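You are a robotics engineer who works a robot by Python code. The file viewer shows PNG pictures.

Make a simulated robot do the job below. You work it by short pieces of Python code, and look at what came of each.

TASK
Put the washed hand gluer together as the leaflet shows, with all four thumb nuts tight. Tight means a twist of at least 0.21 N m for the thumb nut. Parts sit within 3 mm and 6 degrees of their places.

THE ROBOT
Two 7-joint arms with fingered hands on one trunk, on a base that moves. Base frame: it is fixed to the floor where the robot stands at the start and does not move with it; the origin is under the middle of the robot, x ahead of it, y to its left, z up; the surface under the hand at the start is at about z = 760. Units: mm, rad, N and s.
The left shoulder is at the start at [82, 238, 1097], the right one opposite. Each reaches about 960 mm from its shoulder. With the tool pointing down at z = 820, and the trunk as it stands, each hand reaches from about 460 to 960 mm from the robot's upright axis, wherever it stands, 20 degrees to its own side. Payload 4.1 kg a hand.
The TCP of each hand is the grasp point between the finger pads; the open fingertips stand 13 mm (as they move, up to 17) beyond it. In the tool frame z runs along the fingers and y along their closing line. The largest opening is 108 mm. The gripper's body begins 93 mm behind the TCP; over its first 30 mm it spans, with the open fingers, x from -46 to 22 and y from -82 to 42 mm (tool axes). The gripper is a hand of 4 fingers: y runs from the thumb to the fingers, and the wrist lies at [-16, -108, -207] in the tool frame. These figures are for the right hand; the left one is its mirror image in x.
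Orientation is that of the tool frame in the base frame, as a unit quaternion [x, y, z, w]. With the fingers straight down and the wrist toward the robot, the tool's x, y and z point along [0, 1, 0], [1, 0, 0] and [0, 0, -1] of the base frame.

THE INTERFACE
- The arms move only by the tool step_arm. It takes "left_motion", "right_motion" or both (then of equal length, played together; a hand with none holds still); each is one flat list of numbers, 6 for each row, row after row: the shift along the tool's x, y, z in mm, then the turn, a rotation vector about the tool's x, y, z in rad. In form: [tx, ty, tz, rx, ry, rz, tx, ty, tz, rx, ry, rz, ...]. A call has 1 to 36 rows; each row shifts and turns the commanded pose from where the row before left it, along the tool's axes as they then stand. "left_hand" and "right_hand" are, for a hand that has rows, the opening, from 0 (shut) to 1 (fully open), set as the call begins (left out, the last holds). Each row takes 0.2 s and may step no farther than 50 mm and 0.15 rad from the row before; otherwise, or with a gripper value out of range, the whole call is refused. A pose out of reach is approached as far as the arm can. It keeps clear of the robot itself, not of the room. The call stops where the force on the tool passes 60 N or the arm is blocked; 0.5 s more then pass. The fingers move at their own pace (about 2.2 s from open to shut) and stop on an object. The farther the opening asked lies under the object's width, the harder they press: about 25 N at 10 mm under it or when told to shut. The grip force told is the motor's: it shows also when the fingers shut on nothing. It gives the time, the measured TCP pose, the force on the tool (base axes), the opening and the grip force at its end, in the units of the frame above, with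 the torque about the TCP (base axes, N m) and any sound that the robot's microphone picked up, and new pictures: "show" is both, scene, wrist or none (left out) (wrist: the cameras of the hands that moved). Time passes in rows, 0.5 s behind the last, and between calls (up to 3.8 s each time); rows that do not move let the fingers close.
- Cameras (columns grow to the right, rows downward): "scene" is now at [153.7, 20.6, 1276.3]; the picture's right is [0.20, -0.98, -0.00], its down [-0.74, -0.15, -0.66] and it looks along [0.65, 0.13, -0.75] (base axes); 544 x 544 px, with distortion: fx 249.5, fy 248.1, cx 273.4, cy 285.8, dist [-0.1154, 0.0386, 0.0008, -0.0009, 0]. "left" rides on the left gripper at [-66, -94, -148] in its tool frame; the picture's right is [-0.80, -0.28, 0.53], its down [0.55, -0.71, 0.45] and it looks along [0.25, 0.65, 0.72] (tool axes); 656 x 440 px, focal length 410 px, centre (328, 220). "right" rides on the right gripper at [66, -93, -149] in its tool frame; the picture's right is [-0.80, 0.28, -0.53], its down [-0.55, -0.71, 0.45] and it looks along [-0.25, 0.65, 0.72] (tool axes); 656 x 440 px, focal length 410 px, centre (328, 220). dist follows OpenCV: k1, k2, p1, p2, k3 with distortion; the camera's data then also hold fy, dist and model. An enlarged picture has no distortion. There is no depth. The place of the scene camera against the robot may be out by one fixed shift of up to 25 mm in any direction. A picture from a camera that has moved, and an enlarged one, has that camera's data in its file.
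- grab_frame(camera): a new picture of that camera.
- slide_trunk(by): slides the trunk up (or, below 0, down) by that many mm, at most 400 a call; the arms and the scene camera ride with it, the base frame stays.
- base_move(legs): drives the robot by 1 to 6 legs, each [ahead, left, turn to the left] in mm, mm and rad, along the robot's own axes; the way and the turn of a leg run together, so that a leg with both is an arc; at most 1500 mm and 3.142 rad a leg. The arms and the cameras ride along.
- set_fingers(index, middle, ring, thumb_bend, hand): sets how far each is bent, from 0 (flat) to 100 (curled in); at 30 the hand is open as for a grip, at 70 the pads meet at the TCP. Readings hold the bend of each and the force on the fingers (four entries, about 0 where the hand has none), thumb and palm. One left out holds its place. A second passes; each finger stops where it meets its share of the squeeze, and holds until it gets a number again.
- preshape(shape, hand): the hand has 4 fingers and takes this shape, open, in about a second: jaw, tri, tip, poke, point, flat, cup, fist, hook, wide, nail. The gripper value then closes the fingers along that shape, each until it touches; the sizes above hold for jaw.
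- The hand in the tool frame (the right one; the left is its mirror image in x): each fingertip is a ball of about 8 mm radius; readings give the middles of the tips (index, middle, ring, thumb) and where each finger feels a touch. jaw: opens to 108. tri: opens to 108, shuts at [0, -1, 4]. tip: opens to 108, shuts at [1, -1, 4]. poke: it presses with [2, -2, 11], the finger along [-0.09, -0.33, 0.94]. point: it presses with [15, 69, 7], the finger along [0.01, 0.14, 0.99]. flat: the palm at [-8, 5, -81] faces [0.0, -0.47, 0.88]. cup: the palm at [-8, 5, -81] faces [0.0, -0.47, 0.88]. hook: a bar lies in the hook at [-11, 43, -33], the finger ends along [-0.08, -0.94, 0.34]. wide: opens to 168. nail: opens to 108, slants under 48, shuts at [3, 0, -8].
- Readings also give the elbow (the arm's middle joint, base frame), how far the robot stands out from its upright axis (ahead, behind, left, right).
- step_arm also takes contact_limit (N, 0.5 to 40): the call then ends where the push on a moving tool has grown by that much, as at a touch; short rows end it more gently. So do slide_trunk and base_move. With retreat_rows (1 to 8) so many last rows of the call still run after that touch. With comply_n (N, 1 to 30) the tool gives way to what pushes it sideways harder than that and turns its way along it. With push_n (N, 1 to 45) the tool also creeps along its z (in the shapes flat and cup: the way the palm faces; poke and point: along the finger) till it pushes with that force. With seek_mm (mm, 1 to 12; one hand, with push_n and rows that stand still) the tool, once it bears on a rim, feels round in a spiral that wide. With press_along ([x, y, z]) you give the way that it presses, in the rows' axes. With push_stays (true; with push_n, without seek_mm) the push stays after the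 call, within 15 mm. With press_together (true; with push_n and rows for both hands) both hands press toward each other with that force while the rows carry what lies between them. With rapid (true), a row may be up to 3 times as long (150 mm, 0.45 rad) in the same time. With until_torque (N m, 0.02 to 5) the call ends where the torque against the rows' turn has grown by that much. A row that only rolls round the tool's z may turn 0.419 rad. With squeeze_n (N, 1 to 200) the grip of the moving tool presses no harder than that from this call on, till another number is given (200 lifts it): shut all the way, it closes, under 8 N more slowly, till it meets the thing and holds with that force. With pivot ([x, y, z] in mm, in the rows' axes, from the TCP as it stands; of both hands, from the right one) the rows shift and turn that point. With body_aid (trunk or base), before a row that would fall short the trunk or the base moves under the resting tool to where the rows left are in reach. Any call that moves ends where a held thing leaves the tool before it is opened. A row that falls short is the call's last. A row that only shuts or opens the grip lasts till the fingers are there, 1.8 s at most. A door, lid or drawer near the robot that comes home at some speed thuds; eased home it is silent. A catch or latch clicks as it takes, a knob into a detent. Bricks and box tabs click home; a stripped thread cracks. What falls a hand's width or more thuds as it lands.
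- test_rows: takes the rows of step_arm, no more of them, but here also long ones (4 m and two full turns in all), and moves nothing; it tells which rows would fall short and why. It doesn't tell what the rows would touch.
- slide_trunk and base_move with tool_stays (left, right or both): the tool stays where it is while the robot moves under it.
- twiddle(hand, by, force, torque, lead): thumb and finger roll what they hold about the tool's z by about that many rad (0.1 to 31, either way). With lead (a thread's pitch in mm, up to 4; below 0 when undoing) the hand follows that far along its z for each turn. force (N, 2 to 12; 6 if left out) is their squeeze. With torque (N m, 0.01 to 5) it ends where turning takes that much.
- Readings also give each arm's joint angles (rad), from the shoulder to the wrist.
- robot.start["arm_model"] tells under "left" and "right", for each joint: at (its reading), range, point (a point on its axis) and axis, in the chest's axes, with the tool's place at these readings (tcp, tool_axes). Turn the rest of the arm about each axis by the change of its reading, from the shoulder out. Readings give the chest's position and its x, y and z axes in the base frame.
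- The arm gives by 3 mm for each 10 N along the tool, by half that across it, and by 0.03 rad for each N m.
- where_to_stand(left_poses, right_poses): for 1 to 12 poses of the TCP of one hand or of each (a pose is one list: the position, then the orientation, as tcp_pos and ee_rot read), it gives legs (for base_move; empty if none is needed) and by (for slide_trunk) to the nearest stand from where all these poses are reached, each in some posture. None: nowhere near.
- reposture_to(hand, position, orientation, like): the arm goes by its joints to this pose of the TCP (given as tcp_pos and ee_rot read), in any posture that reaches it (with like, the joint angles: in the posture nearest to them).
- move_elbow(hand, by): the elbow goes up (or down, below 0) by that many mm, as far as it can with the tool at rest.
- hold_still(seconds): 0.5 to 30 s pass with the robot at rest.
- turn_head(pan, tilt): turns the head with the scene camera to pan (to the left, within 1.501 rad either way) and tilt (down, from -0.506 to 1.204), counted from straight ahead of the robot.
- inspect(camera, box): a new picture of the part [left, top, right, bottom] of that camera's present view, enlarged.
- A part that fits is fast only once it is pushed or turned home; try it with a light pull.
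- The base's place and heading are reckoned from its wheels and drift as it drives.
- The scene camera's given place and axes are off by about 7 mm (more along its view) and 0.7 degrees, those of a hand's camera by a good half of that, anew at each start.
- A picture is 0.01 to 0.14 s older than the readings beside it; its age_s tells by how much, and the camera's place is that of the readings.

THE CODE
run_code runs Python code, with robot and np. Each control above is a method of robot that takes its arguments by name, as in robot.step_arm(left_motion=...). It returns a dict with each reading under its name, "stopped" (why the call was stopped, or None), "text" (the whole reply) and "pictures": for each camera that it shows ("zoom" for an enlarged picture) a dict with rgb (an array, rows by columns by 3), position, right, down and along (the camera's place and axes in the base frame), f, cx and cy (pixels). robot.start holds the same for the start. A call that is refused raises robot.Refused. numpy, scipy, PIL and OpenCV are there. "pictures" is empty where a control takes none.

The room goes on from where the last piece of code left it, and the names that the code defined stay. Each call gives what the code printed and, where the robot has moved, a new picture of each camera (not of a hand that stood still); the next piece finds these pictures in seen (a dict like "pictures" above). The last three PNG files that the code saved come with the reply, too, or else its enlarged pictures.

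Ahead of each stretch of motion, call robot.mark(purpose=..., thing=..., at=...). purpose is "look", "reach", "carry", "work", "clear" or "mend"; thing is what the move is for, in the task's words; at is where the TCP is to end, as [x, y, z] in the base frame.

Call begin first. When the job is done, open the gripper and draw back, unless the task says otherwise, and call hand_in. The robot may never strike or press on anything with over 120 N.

Request:
begin()

```text
The code runs in /workdir/runs/start0.
t: 0.0
left_tcp_pos: [531.7, 361.1, 1012.1]
left_ee_rot: [0.707, 0.708, -0.001, 0.0]
left_wrist_force: [0.2, 0.1, -0.5]
left_moment: [0.02, -0.02, -0.01]
left_width: 107.8
left_finger_force: 0.2
left_shape: jaw
left_bend: [30.0, 30.0, 30.0, 30.0]
left_finger forces: [0.0, 0.0, 0.0, 0.0, 0.0, 0.0]
left_fingertips: [[-8.8, 60.9, 4.0], [10.5, 61.9, 4.3], [28.2, 60.9, -0.1], [7.4, -61.1, 2.5]]
left_joint angles: [0.585, 1.094, 0.017, 2.382, 1.133, -1.901, 0.874]
left_elbow: [255.2, 561.8, 979.9]
right_tcp_pos: [656.9, -152.6, 1061.3]
right_ee_rot: [0.707, 0.707, 0.0, 0.0]
right_wrist_force: [0.1, 0.3, -0.2]
right_moment: [-0.02, 0.02, 0.0]
right_width: 107.6
right_finger_force: 0.0
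right_shape: jaw
right_bend: [30.0, 30.0, 30.0, 30.0]
right_finger forces: [0.0, 0.0, 0.0, 0.0, 0.0, 0.1]
right_fingertips: [[9.1, 61.1, 3.4], [-10.8, 62.5, 3.7], [-28.5, 62.0, -0.8], [-6.2, -61.2, 2.1]]
right_joint angles: [1.532, 1.026, -0.963, 1.66, -1.899, 1.529, -2.208]
right_elbow: [395.9, -454.3, 1187.0]
trunk travel left (down, up): [-600.0, 340.0]
robot x, y, heading: [1.5, 0.2, -0.002]
stands out: [738.0, 289.0, 645.0, 532.0]
chest position: [5.5, 1.1, 1093.0]
chest axes: [[1.0, 0.0, -0.004], [0.0, 1.0, -0.0007], [0.004, 0.0007, 1.0]]
head pan, tilt: [0.197, 0.845]
at 0 s; pictures: scene, right, left
```

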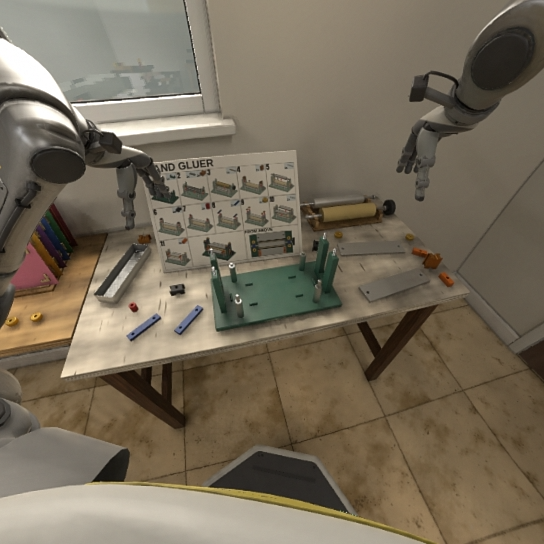

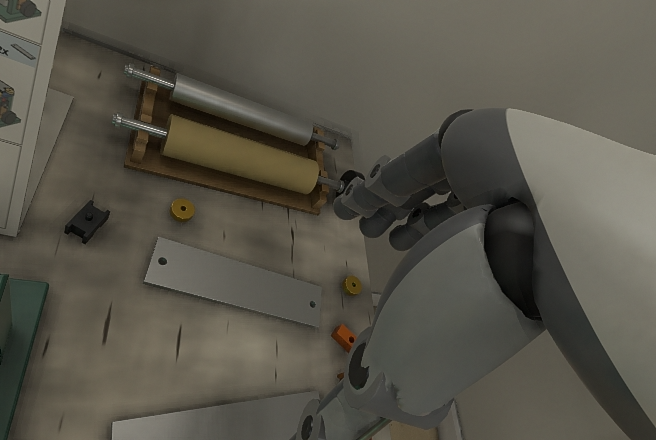

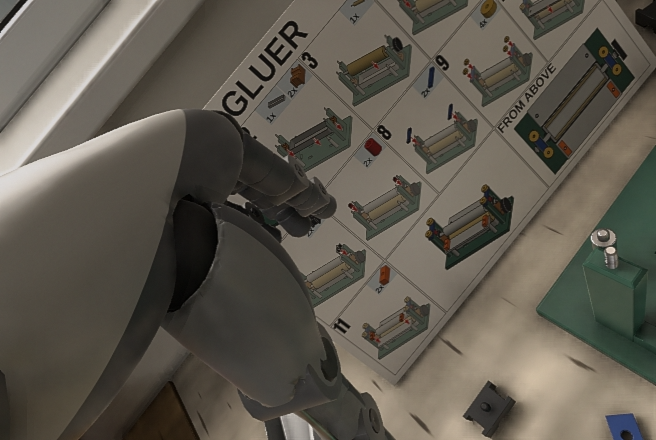

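```python
from PIL import Image
import json
print(robot.start.keys())
for k,v in robot.start['pictures'].items():
    print(k,{a:b for a,b in v.items() if a!='rgb'})
r=robot.inspect(camera='scene',box=[140,140,310,280])
print(r['text'])
Image.fromarray(r['pictures']['zoom']['rgb']).save('a.png')
print(r['pictures']['zoom']['rgb'].shape)
print(robot.start['arm_model'])
```

```text
dict_keys(['stopped', 'text', 't', 'left_tcp_pos', 'left_ee_rot', 'left_wrist_force', 'left_moment', 'left_width', 'left_finger_force', 'left_shape', 'left_bend', 'left_finger forces', 'left_fingertips', 'left_joint angles', 'left_elbow', 'right_tcp_pos', 'right_ee_rot', 'right_wrist_force', 'right_moment', 'right_width', 'right_finger_force', 'right_shape', 'right_bend', 'right_finger forces', 'right_fingertips', 'right_joint angles', 'right_elbow', 'trunk travel left (down, up)', 'robot x, y, heading', 'stands out', 'chest position', 'chest axes', 'head pan, tilt', 'pictures', 'arm_model'])
scene {'position': array([ 153.7,   20.6, 1276.3]), 'right': array([ 1.959e-01, -9.806e-01, -1.000e-04]), 'down': array([-0.7356, -0.1468, -0.6613]), 'along': array([ 0.6485,  0.1296, -0.7501]), 'f': 249.5, 'cx': 273.4, 'cy': 285.8, 'fy': 248.1, 'dist': array([-0.1154,  0.0386,  0.0008, -0.0009,  0.    ]), 'model': 'radial', 'age_s': 0.123}
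right {'position': array([ 564.5,  -87.7, 1210.3]), 'right': array([ 0.2847, -0.7977,  0.5316]), 'down': array([-0.7067, -0.5494, -0.4459]), 'along': array([ 0.6477, -0.2487, -0.7201]), 'f': 410.3, 'cx': 328.0, 'cy': 220.0, 'age_s': 0.124}
left {'position': array([ 437.8,  296.2, 1160.5]), 'right': array([-0.284 , -0.7974, -0.5325]), 'down': array([-0.7054,  0.5499, -0.4471]), 'along': array([ 0.6494,  0.2487, -0.7187]), 'f': 410.3, 'cx': 328.0, 'cy': 220.0, 'age_s': 0.125}
3.01 times; it has an f, cx and cy of its own
(544, 544, 3)
{'left': {'at': [0.58434, 1.0938, 0.01815, 2.3829, 1.13324, -1.90101, 0.87458], 'range': [[-1.15192, 2.96706], [-0.40143, 2.56563], [-2.56563, 2.56563], [0.03491, 2.51327], [-2.86234, 2.86234], [-2.00713, 2.00713], [-3.00197, 3.00197]], 'point': [[65.7, 164.9, 0.7], [77.6, 237.4, 4.2], [122.2, 335.6, -35.5], [252.3, 559.6, -111.1], [309.8, 497.9, -40.0], [413.6, 376.7, 130.7], [447.0, 376.8, 87.0]], 'axis': [[0.0012, -0.9551, -0.2962], [0.832, -0.1634, 0.5302], [-0.3882, -0.8542, 0.3459], [0.4114, -0.4965, -0.7644], [-0.2857, 0.7261, -0.6254], [-0.6096, -0.6412, -0.466], [-0.6068, -0.0007, 0.7948]], 'slides': [False, False, False, False, False, False, False], 'tcp': [523.2, 360.7, -75.6], 'tool_axes': [[-0.0003, 1.0, 0.0006], [1.0, 0.0003, 0.0063], [0.0063, 0.0006, -1.0]]}, 'right': {'at': [1.53188, 1.02573, -0.96395, 1.65981, -1.89909, 1.52978, -2.20767], 'range': [[-1.15192, 2.96706], [-0.40143, 2.56563], [-2.56563, 2.56563], [0.03491, 2.51327], [-2.86234, 2.86234], [-2.00713, 2.00713], [-3.00197, 3.00197]], 'point': [[65.7, -166.4, 0.5], [87.3, -233.8, 20.5], [173.1, -307.6, 40.1], [391.1, -456.3, 96.8], [468.6, -389.5, 137.8], [538.5, -170.5, 179.8], [571.9, -170.4, 136.1]], 'axis': [[-0.0012, -0.9555, 0.2949], [-0.0351, -0.2947, -0.955],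 [0.7468, -0.6427, 0.1709], [-0.3499, -0.1613, 0.9228], [0.4969, 0.8031, 0.3287], [-0.6389, 0.5949, -0.4878], [0.6072, 0.0007, -0.7945]], 'slides': [False, False, False, False, False, False, False], 'tcp': [648.2, -154.1, -26.4], 'tool_axes': [[-0.0002, 1.0, 0.0007], [1.0, 0.0002, 0.0068], [0.0068, 0.0007, -1.0]]}}
at 0 s; pictures: a.png
```

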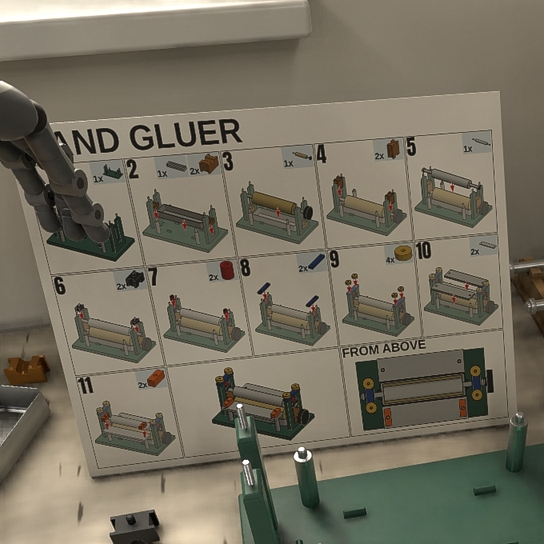

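```python
def zoom(cam,box,name=None,scale=1):
    r=robot.inspect(camera=cam,box=box)
    p=r['pictures']['zoom']
    if name:
        im=Image.fromarray(p['rgb'])
        if scale!=1: im=im.resize((int(im.width*scale),int(im.height*scale)),Image.LANCZOS)
        im.save(name)
    return p
zoom('scene',[145,165,225,245],'a.png',2)
zoom('scene',[215,155,305,235],'b.png',2)
zoom('scene',[155,200,240,275],'c.png',2)
```

```text
at 0 s; pictures: a.png, b.png, c.png
```

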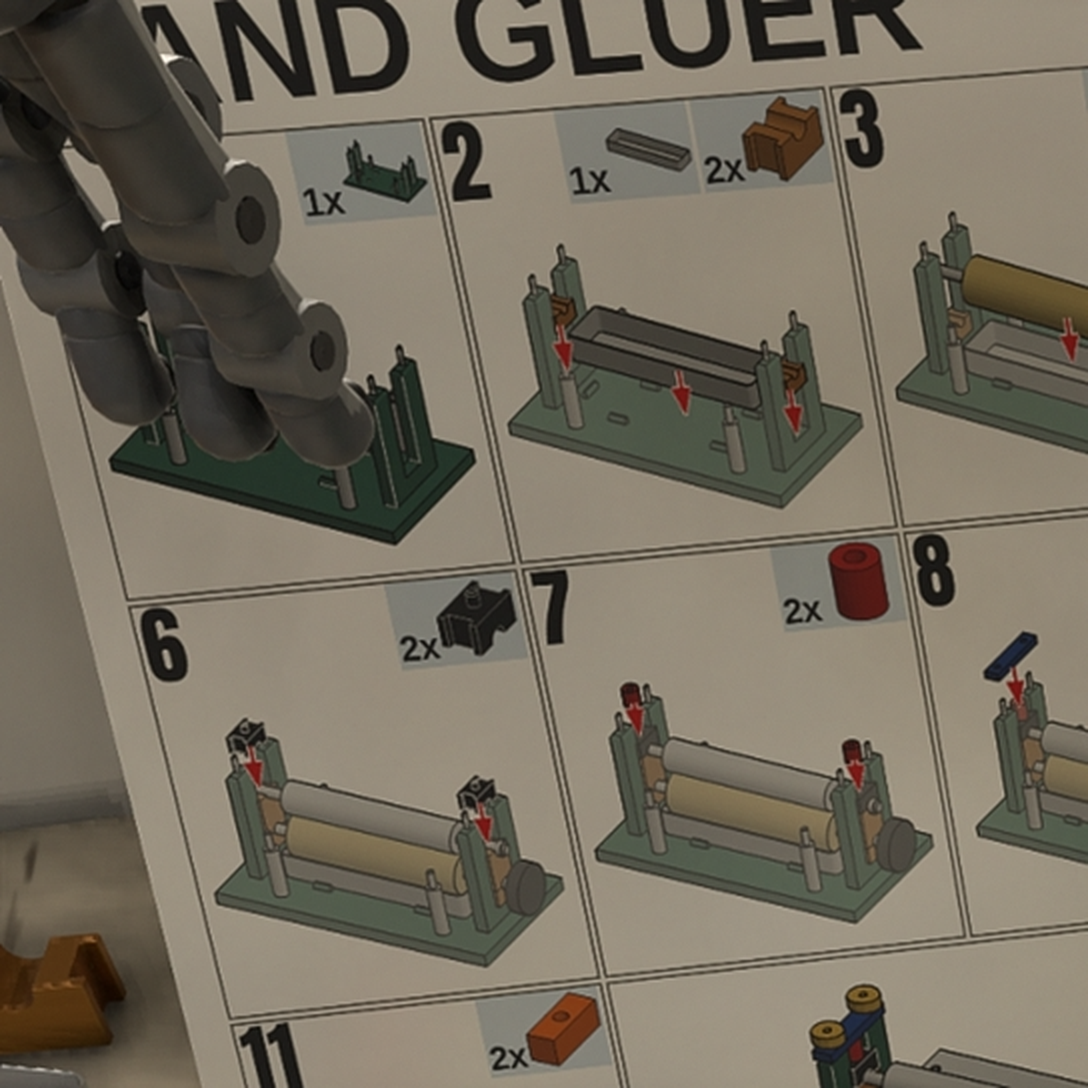

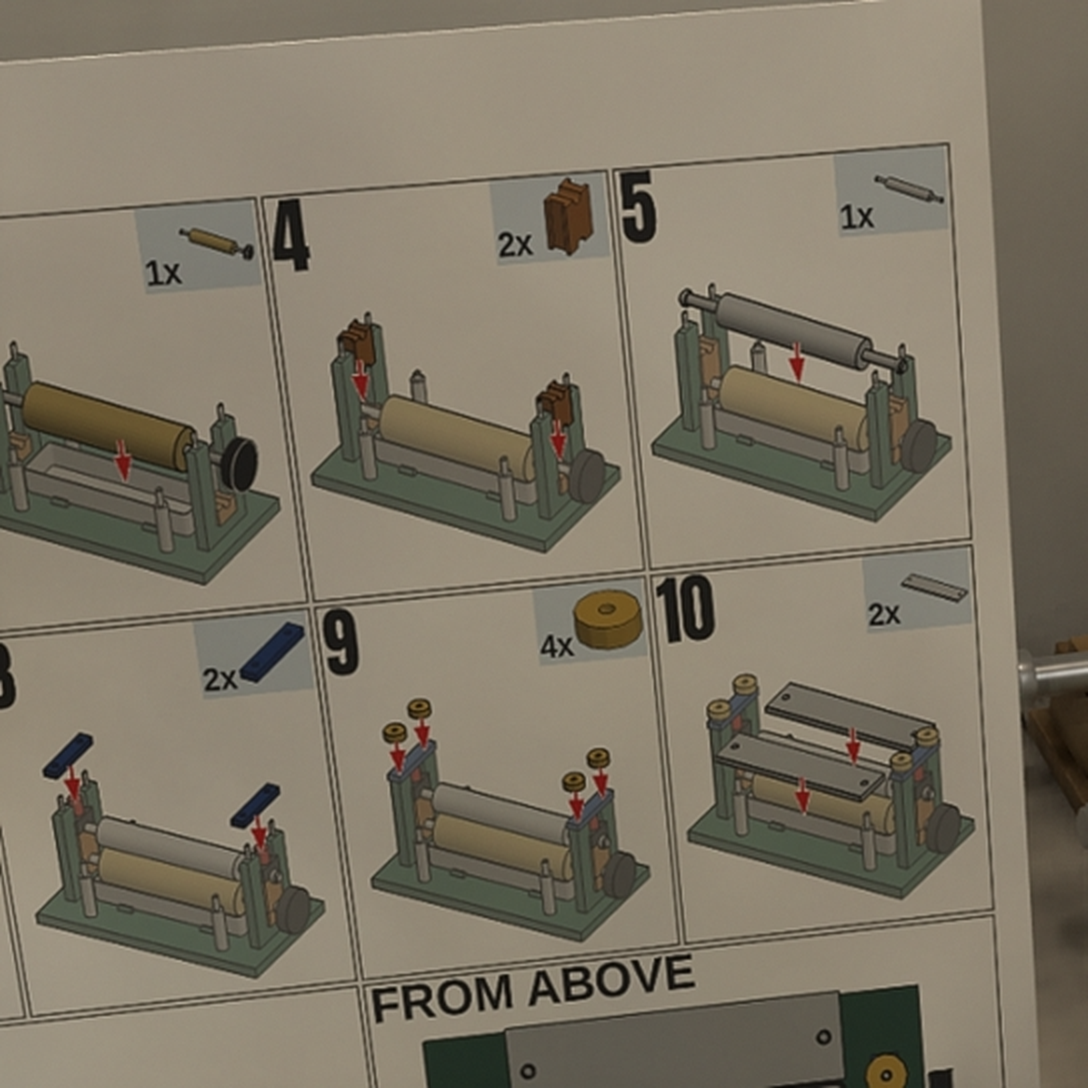

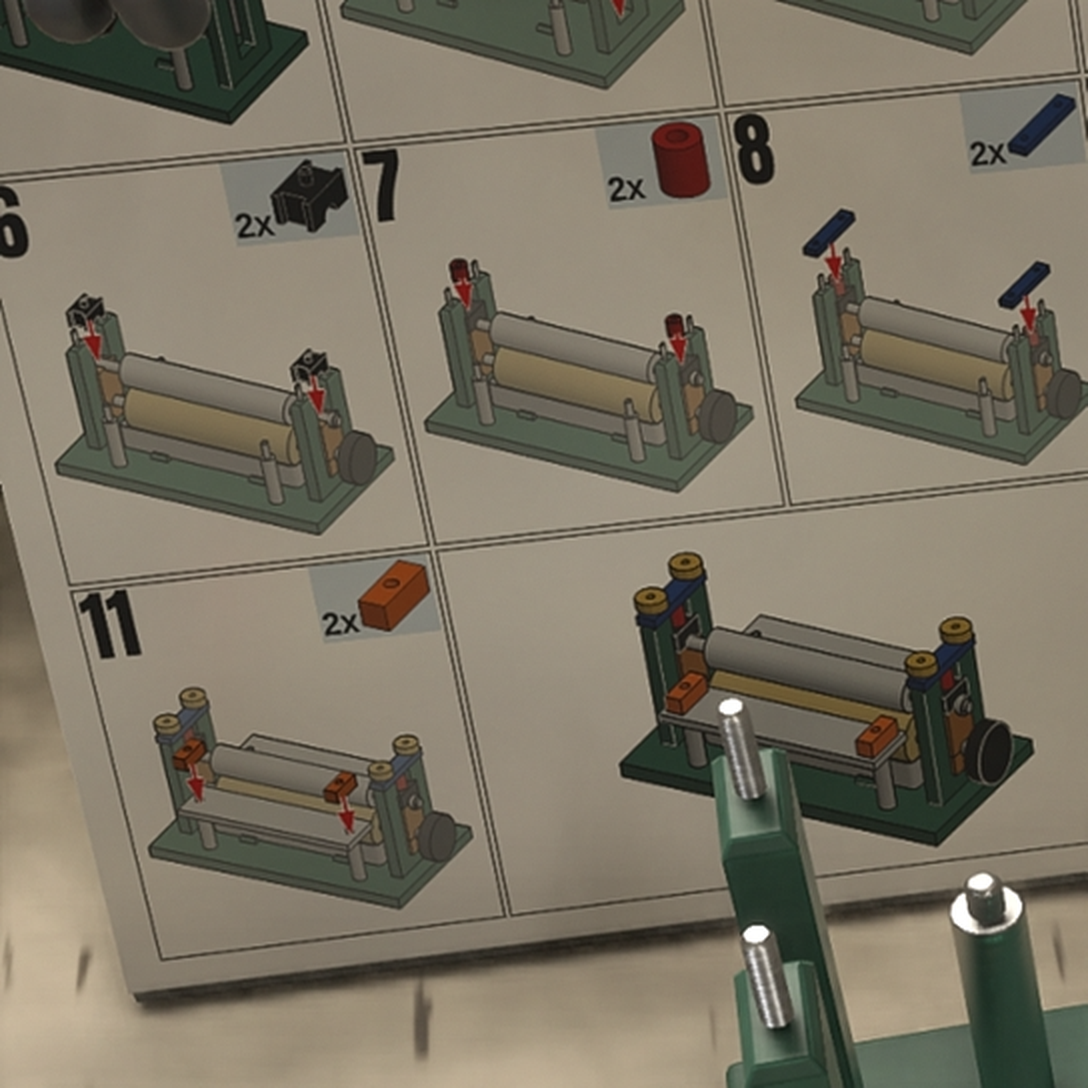

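```python
zoom('scene',[235,215,305,275],'a.png',2)
zoom('scene',[200,225,350,345],'b.png',2)
zoom('scene',[85,225,215,355],'c.png',2)
```

```text
at 0 s; pictures: a.png, b.png, c.png
```

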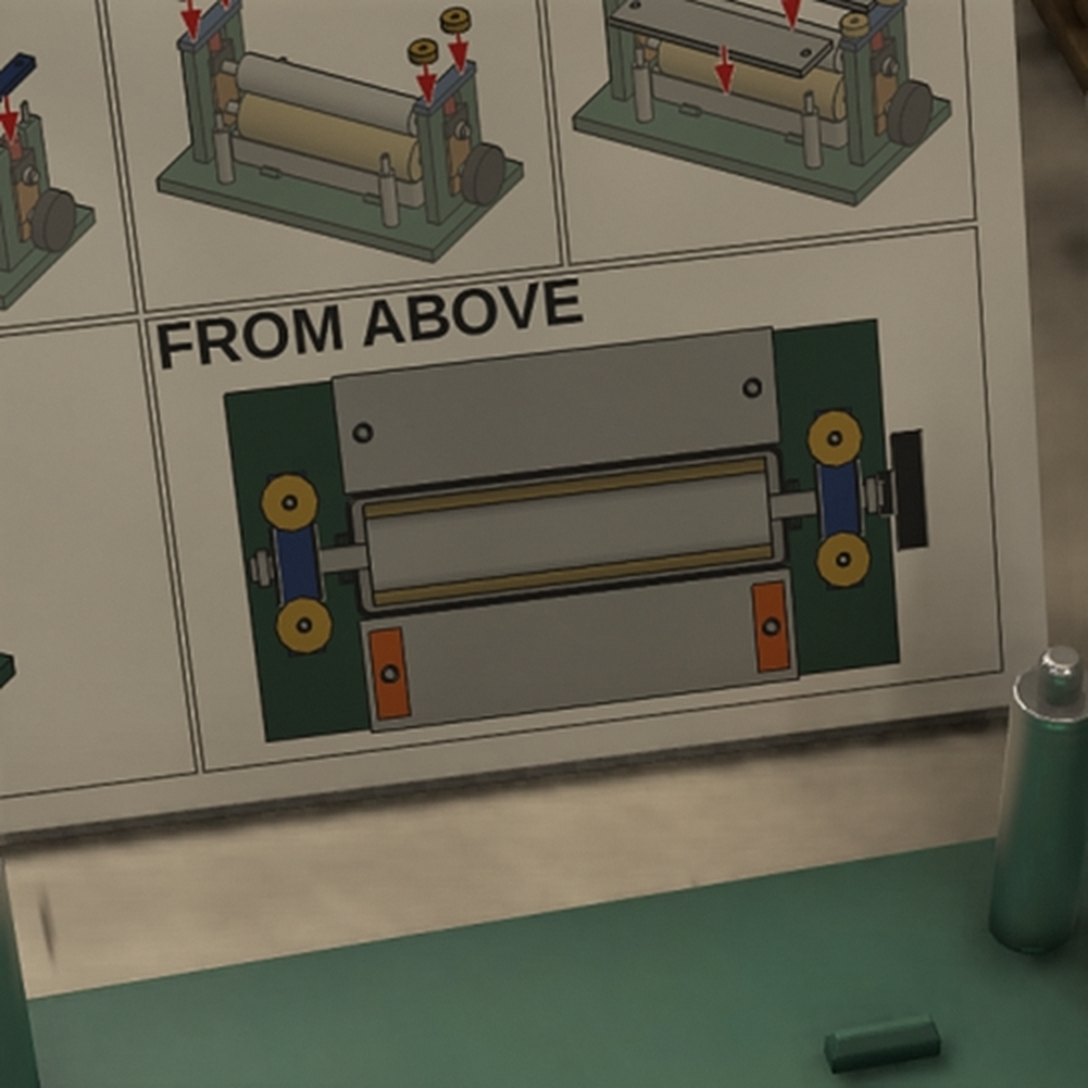

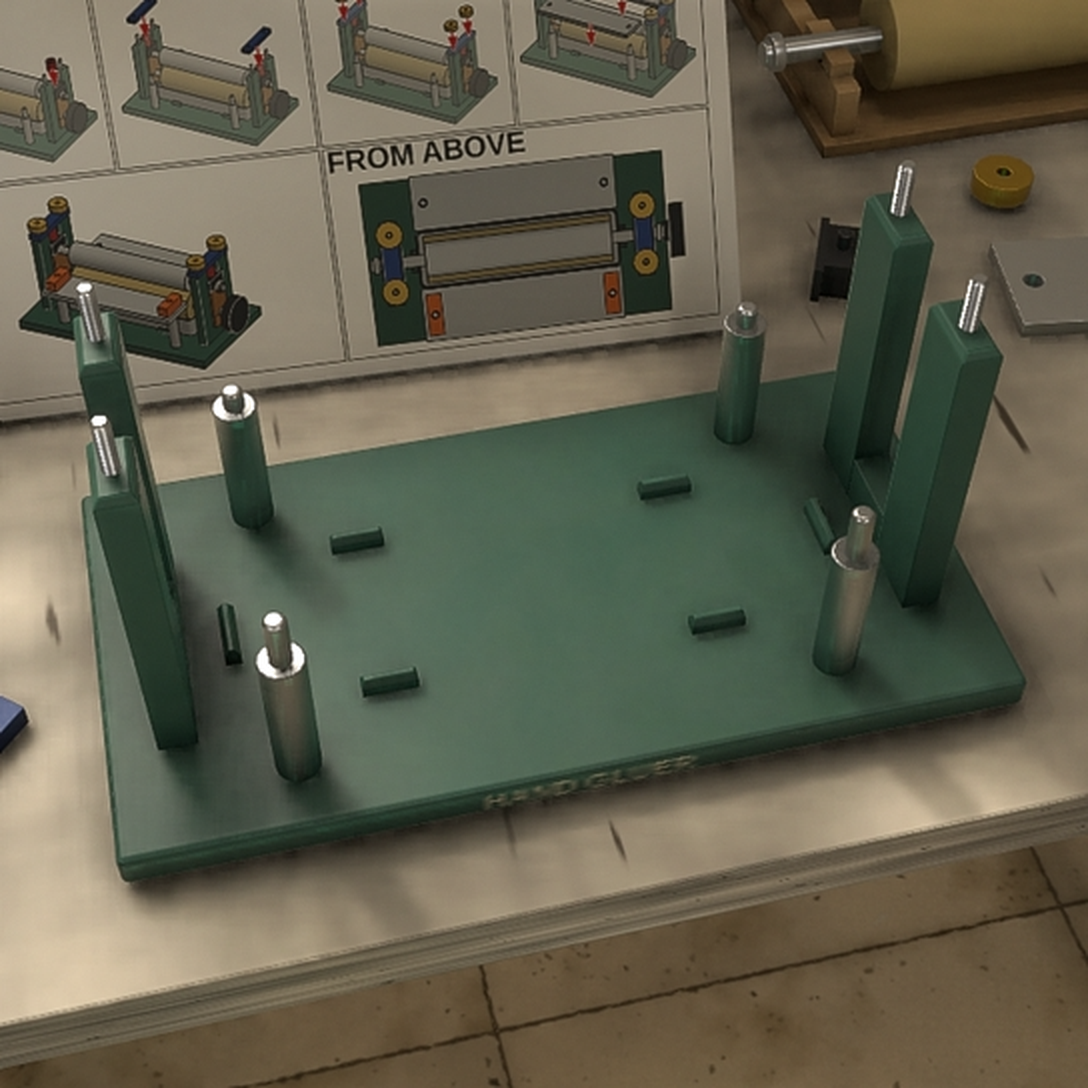

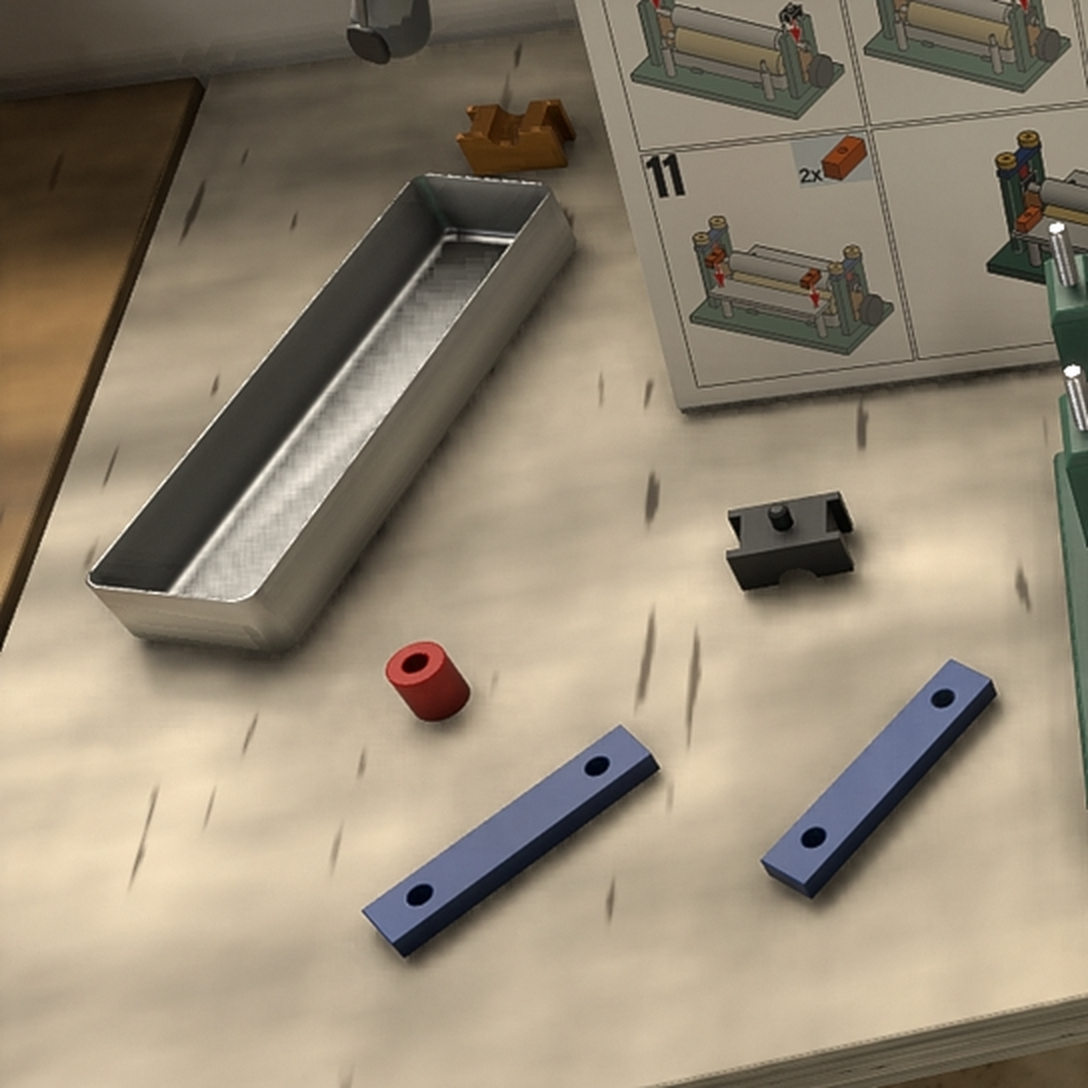

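```python
zoom('scene',[295,180,405,280],'a.png',2)
zoom('scene',[350,215,475,315],'b.png',2)
zoom('scene',[0,220,130,370],'c.png',2)
```

```text
at 0 s; pictures: a.png, b.png, c.png
```

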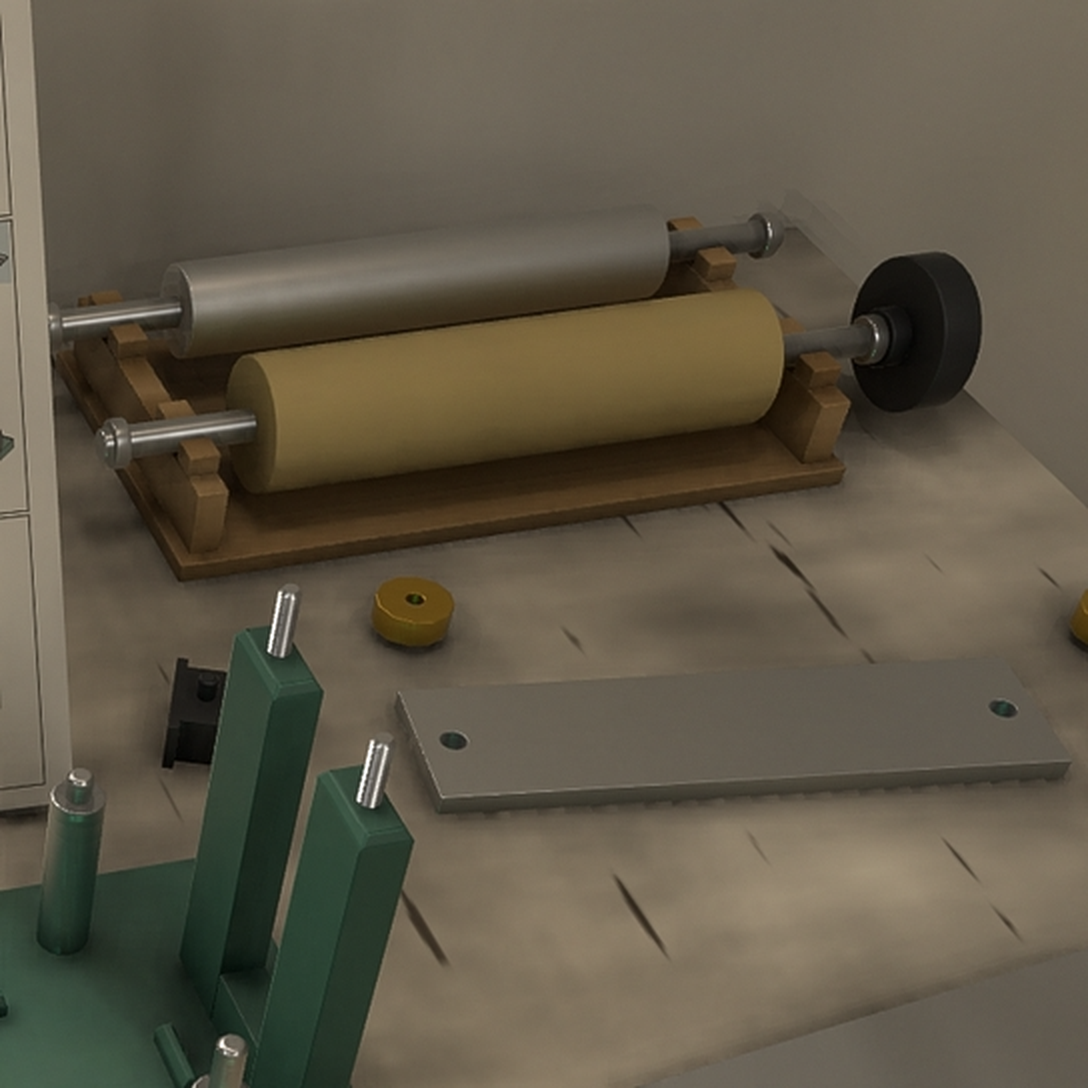

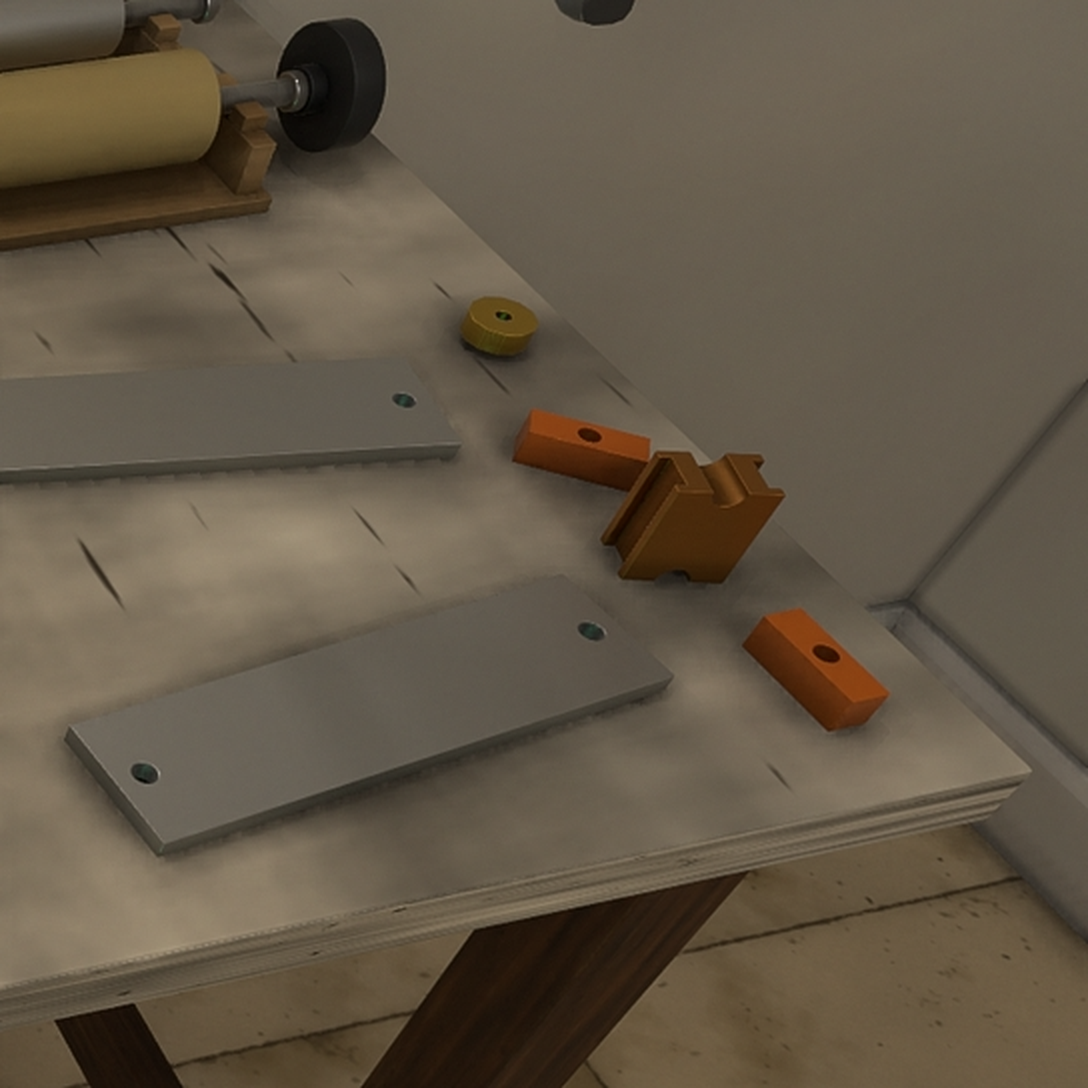

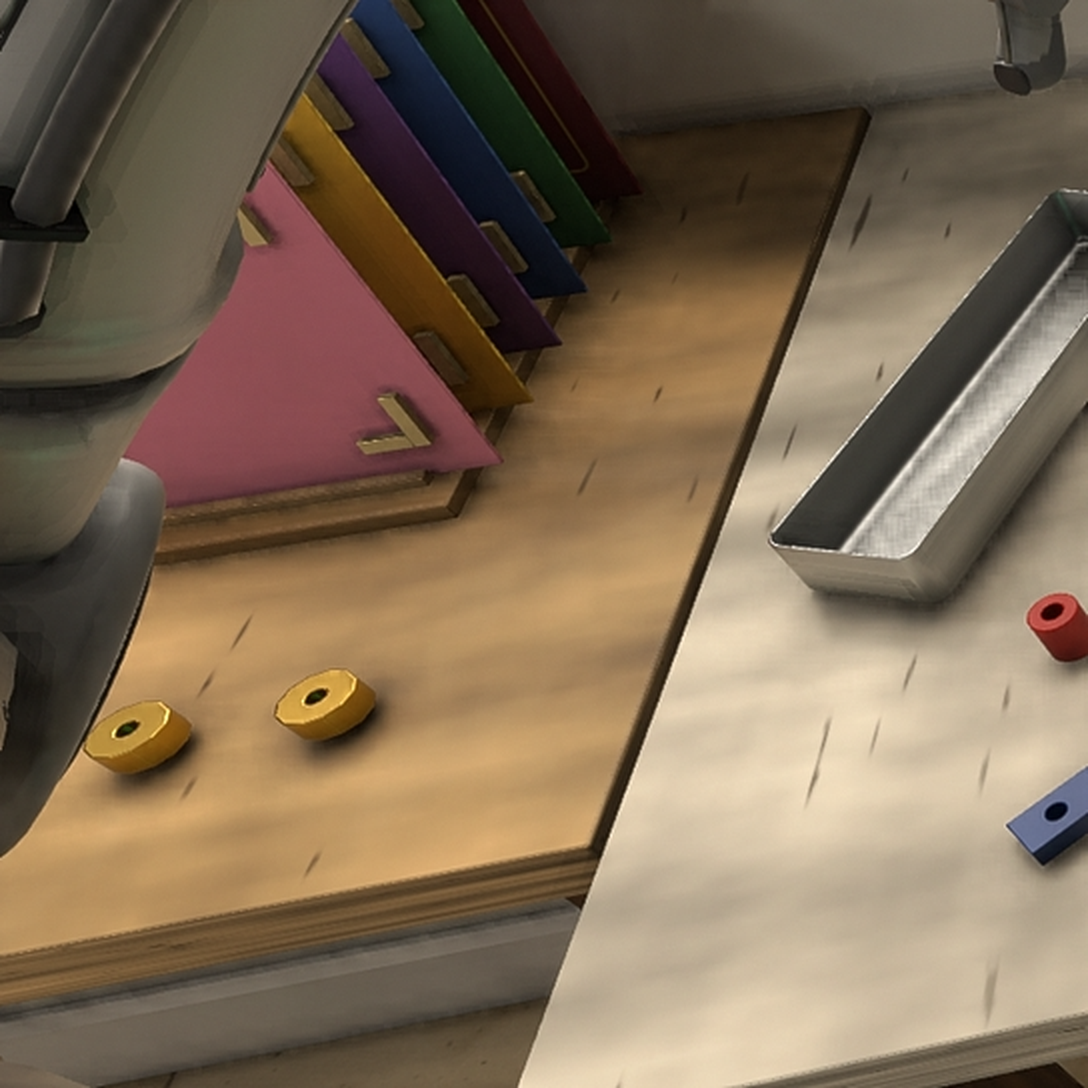

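```python
import cv2
from scipy.spatial.transform import Rotation as Rot
np.set_printoptions(precision=1,suppress=True,linewidth=160)
def ray(p,u,v):
    if p.get('dist') is not None:
        K=np.array([[p['f'],0,p['cx']],[0,p.get('fy',p['f']),p['cy']],[0,0,1]])
        x,y=cv2.undistortPointsIter(np.array([[[u,v]]],float),K,np.array(p['dist'],float),None,None,(3,100,1e-9))[0,0]
    else:
        x=(u-p['cx'])/p['f'];y=(v-p['cy'])/p.get('fy',p['f'])
    d=np.array(p['right'])*x+np.array(p['down'])*y+np.array(p['along'])
    return np.array(p['position'],float),d/np.linalg.norm(d)
def onz(p,u,v,z):
    o,d=ray(p,u,v); return o+d*(z-o[2])/d[2]
def proj(p,X):
    X=np.array(X,float)-p['position']
    c=np.array([X@p['right'],X@p['down'],X@p['along']])
    x,y=c[0]/c[2],c[1]/c[2]
    if p.get('dist') is not None:
        k1,k2,p1,p2,k3=p['dist']; r2=x*x+y*y; s=1+k1*r2+k2*r2*r2+k3*r2**3
        x,y=x*s+2*p1*x*y+p2*(r2+2*x*x), y*s+p1*(r2+2*y*y)+2*p2*x*y
    return np.array([p['f']*x+p['cx'],p.get('fy',p['f'])*y+p['cy']])
def tri(obs):
    A=np.zeros((3,3));b=np.zeros(3);L=[]
    for p,u,v in obs:
        o,d=ray(p,u,v);M=np.eye(3)-np.outer(d,d);A+=M;b+=M@o;L.append((M,o))
    X=np.linalg.solve(A,b)
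    return X,[float(np.linalg.norm(M@(X-o))) for M,o in L]
S0=robot.start['pictures']['scene'];R0=robot.start['pictures']['right'];L0=robot.start['pictures']['left']
for n,(u,v) in dict(tl=(61,377),tr=(470,292),br=(383,199),bl=(107,234),base_fl=(216,331),base_fr=(343,305),nutL1=(37,318),nutL2=(12,322),tray1=(103,303),tray2=(146,254),blk=(144,241),black=(177,292),red=(133,309),bar1=(144,327),bar2=(189,320),leafL=(163,272),leafR=(301,257),nutR=(339,237),nutR2=(409,238),tall=(432,266),or1=(421,254),or2=(447,281)).items():
    print(n,onz(S0,u,v,760))
zoom('right',[40,40,380,380],'a.png',1.6)
zoom('left',[440,160,656,440],'b.png',1.6)
zoom('left',[290,0,656,330],'c.png',1.6)
```

```text
tl [244.  516.7 760. ]
tr [ 688.1 -450.6  760. ]
br [1171.4 -247.   760. ]
bl [728.7 746.8 760. ]
base_fl [430.8 216.2 760. ]
base_fr [569.9 -81.3 760. ]
nutL1 [365. 704. 760.]
nutL2 [340.3 761.  760. ]
tray1 [448.  552.5 760. ]
tray2 [654.6 538.8 760. ]
blk [715. 583. 760.]
black [526.1 364.6 760. ]
red [447.7 456.1 760. ]
bar1 [403.6 396.9 760. ]
bar2 [447.  293.6 760. ]
leafL [589.9 441.9 760. ]
leafR [733.6  49.6 760. ]
nutR [861.3 -65.  760. ]
nutR2 [ 911.8 -309.8  760. ]
tall [ 778.7 -359.6  760. ]
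or1 [ 831.2 -335.4  760. ]
or2 [ 720.1 -391.6  760. ]
at 0 s; pictures: a.png, b.png, c.png
```

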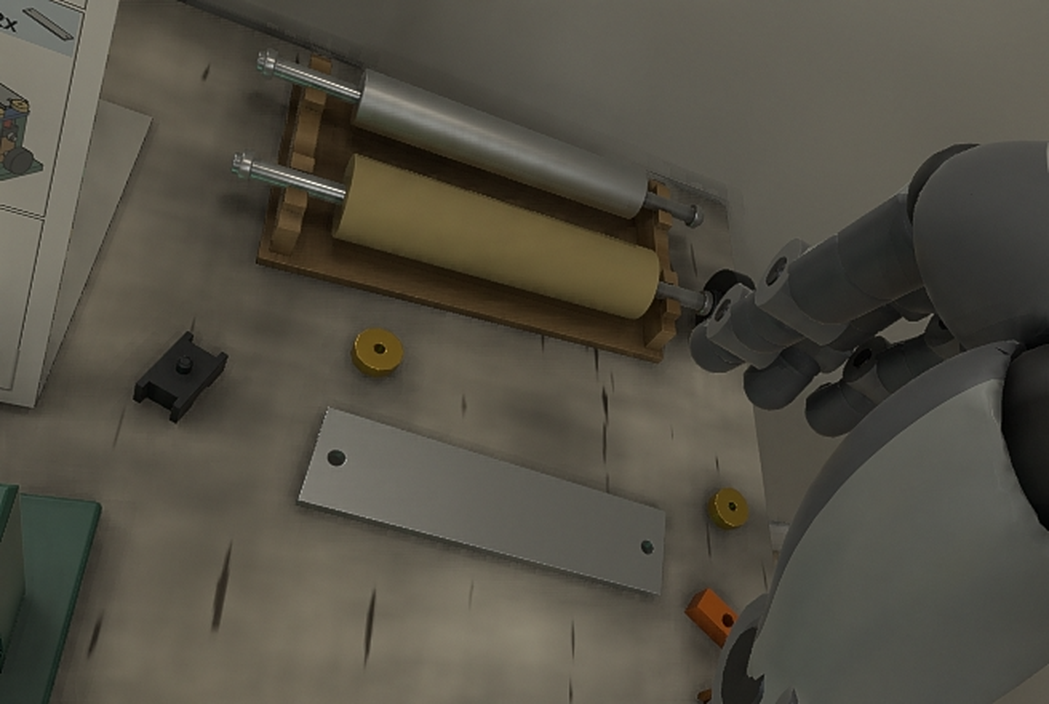

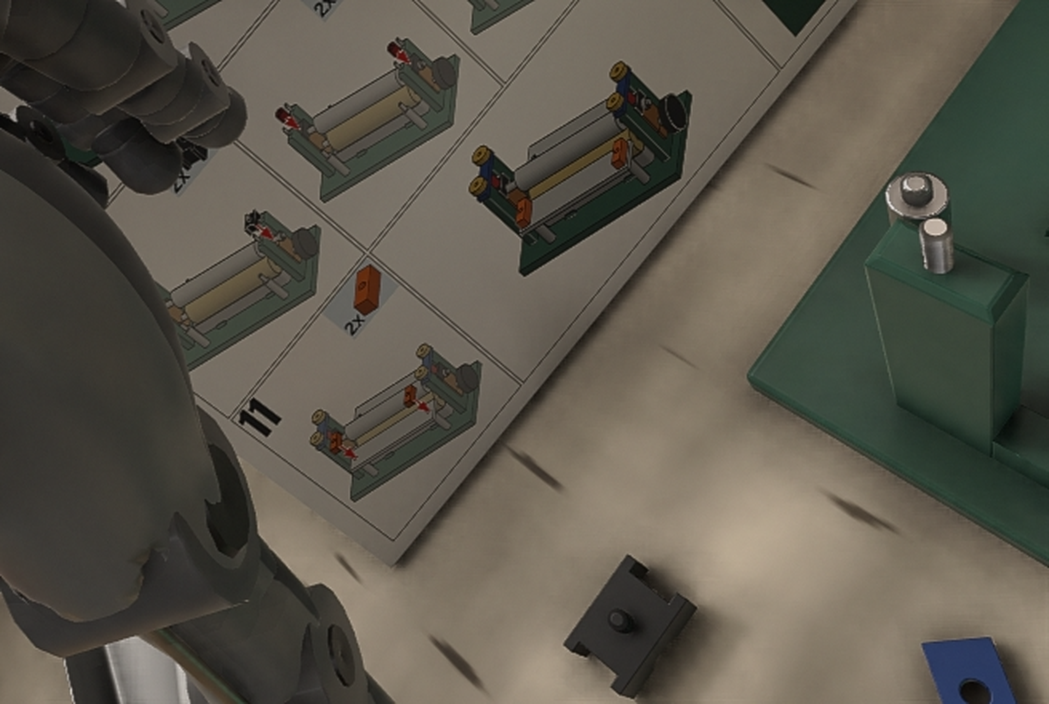

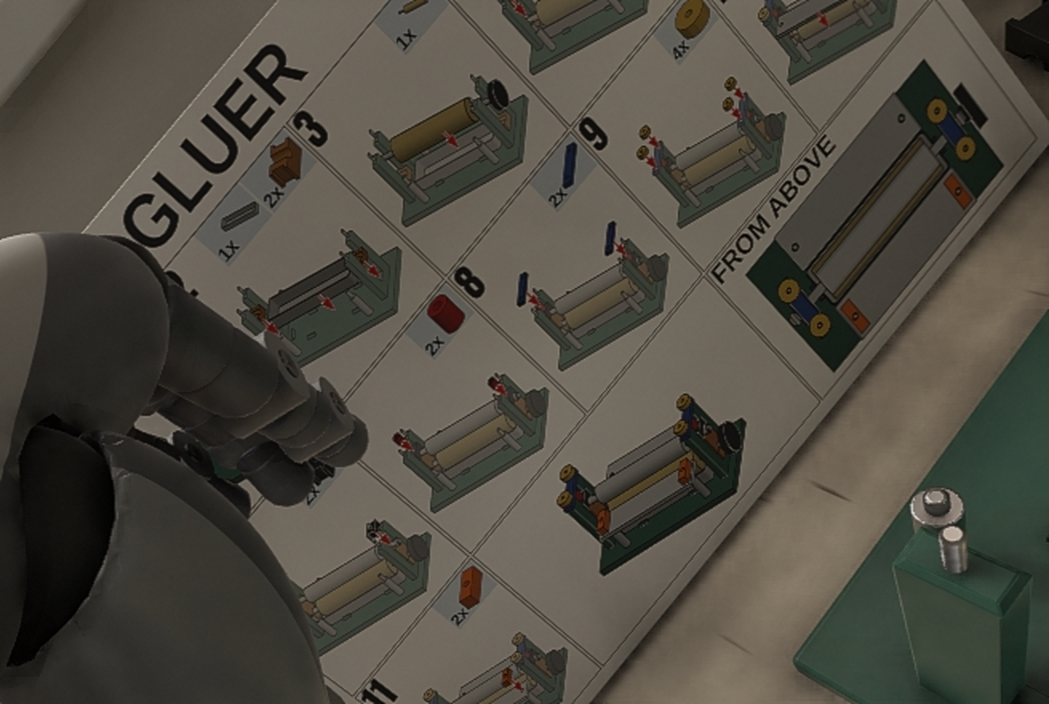

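```python
robot.mark(purpose='look',thing='the parts on the side table',at=[532,361,1012])
r=robot.turn_head(pan=1.05,tilt=0.8)
print(r['text'])
S1=r['pictures']['scene']
```

```text
t: 1.6
left_tcp_pos: [531.5, 360.9, 1011.9]
left_ee_rot: [0.707, 0.708, -0.002, 0.0]
left_wrist_force: [0.6, 0.1, -0.3]
left_moment: [0.0, 0.01, -0.02]
left_width: 107.8
left_finger_force: 0.1
left_shape: jaw
left_bend: [30.0, 30.0, 30.0, 30.0]
left_finger forces: [0.0, 0.1, 0.0, 0.0, 0.1, 0.0]
left_fingertips: [[-8.8, 60.9, 4.0], [10.5, 61.9, 4.3], [28.2, 60.9, -0.1], [7.4, -61.1, 2.5]]
left_joint angles: [0.585, 1.094, 0.017, 2.382, 1.134, -1.901, 0.874]
left_elbow: [255.2, 561.8, 979.9]
right_tcp_pos: [656.5, -152.6, 1061.5]
right_ee_rot: [0.707, 0.707, -0.001, 0.0]
right_wrist_force: [-0.7, 0.1, 0.1]
right_moment: [0.0, 0.0, 0.02]
right_width: 107.6
right_finger_force: 0.1
right_shape: jaw
right_bend: [30.0, 30.0, 30.0, 30.0]
right_finger forces: [0.0, 0.0, 0.1, 0.0, 0.1, 0.0]
right_fingertips: [[9.1, 61.1, 3.4], [-10.8, 62.5, 3.7], [-28.5, 62.0, -0.8], [-6.2, -61.2, 2.1]]
right_joint angles: [1.532, 1.026, -0.963, 1.66, -1.899, 1.531, -2.208]
right_elbow: [395.9, -454.3, 1187.0]
trunk travel left (down, up): [-600.0, 340.0]
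robot x, y, heading: [1.5, 0.2, -0.002]
stands out: [738.0, 289.0, 645.0, 532.0]
chest position: [5.5, 1.2, 1093.0]
chest axes: [[1.0, 0.0, -0.0039], [0.0, 1.0, -0.0007], [0.0039, 0.0007, 1.0]]
head pan, tilt: [1.049, 0.801]
at 2 s; pictures: scene
```

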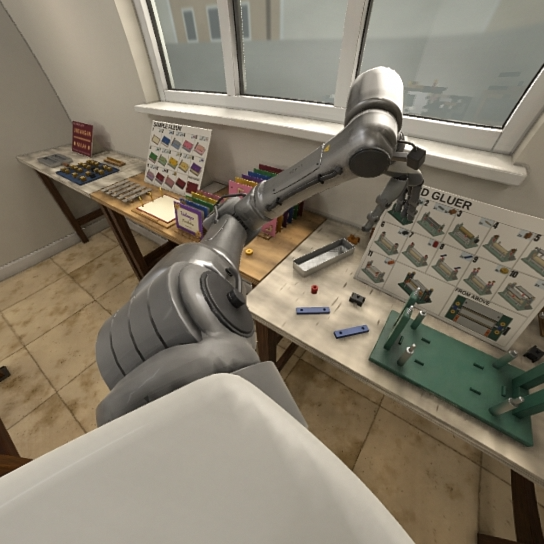

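```python
zoom('scene',[10,100,150,240],'a.png',2)
zoom('scene',[130,110,290,270],'b.png',2)
zoom('scene',[280,200,400,350],'c.png',2)
```

```text
at 2 s; pictures: a.png, b.png, c.png
```

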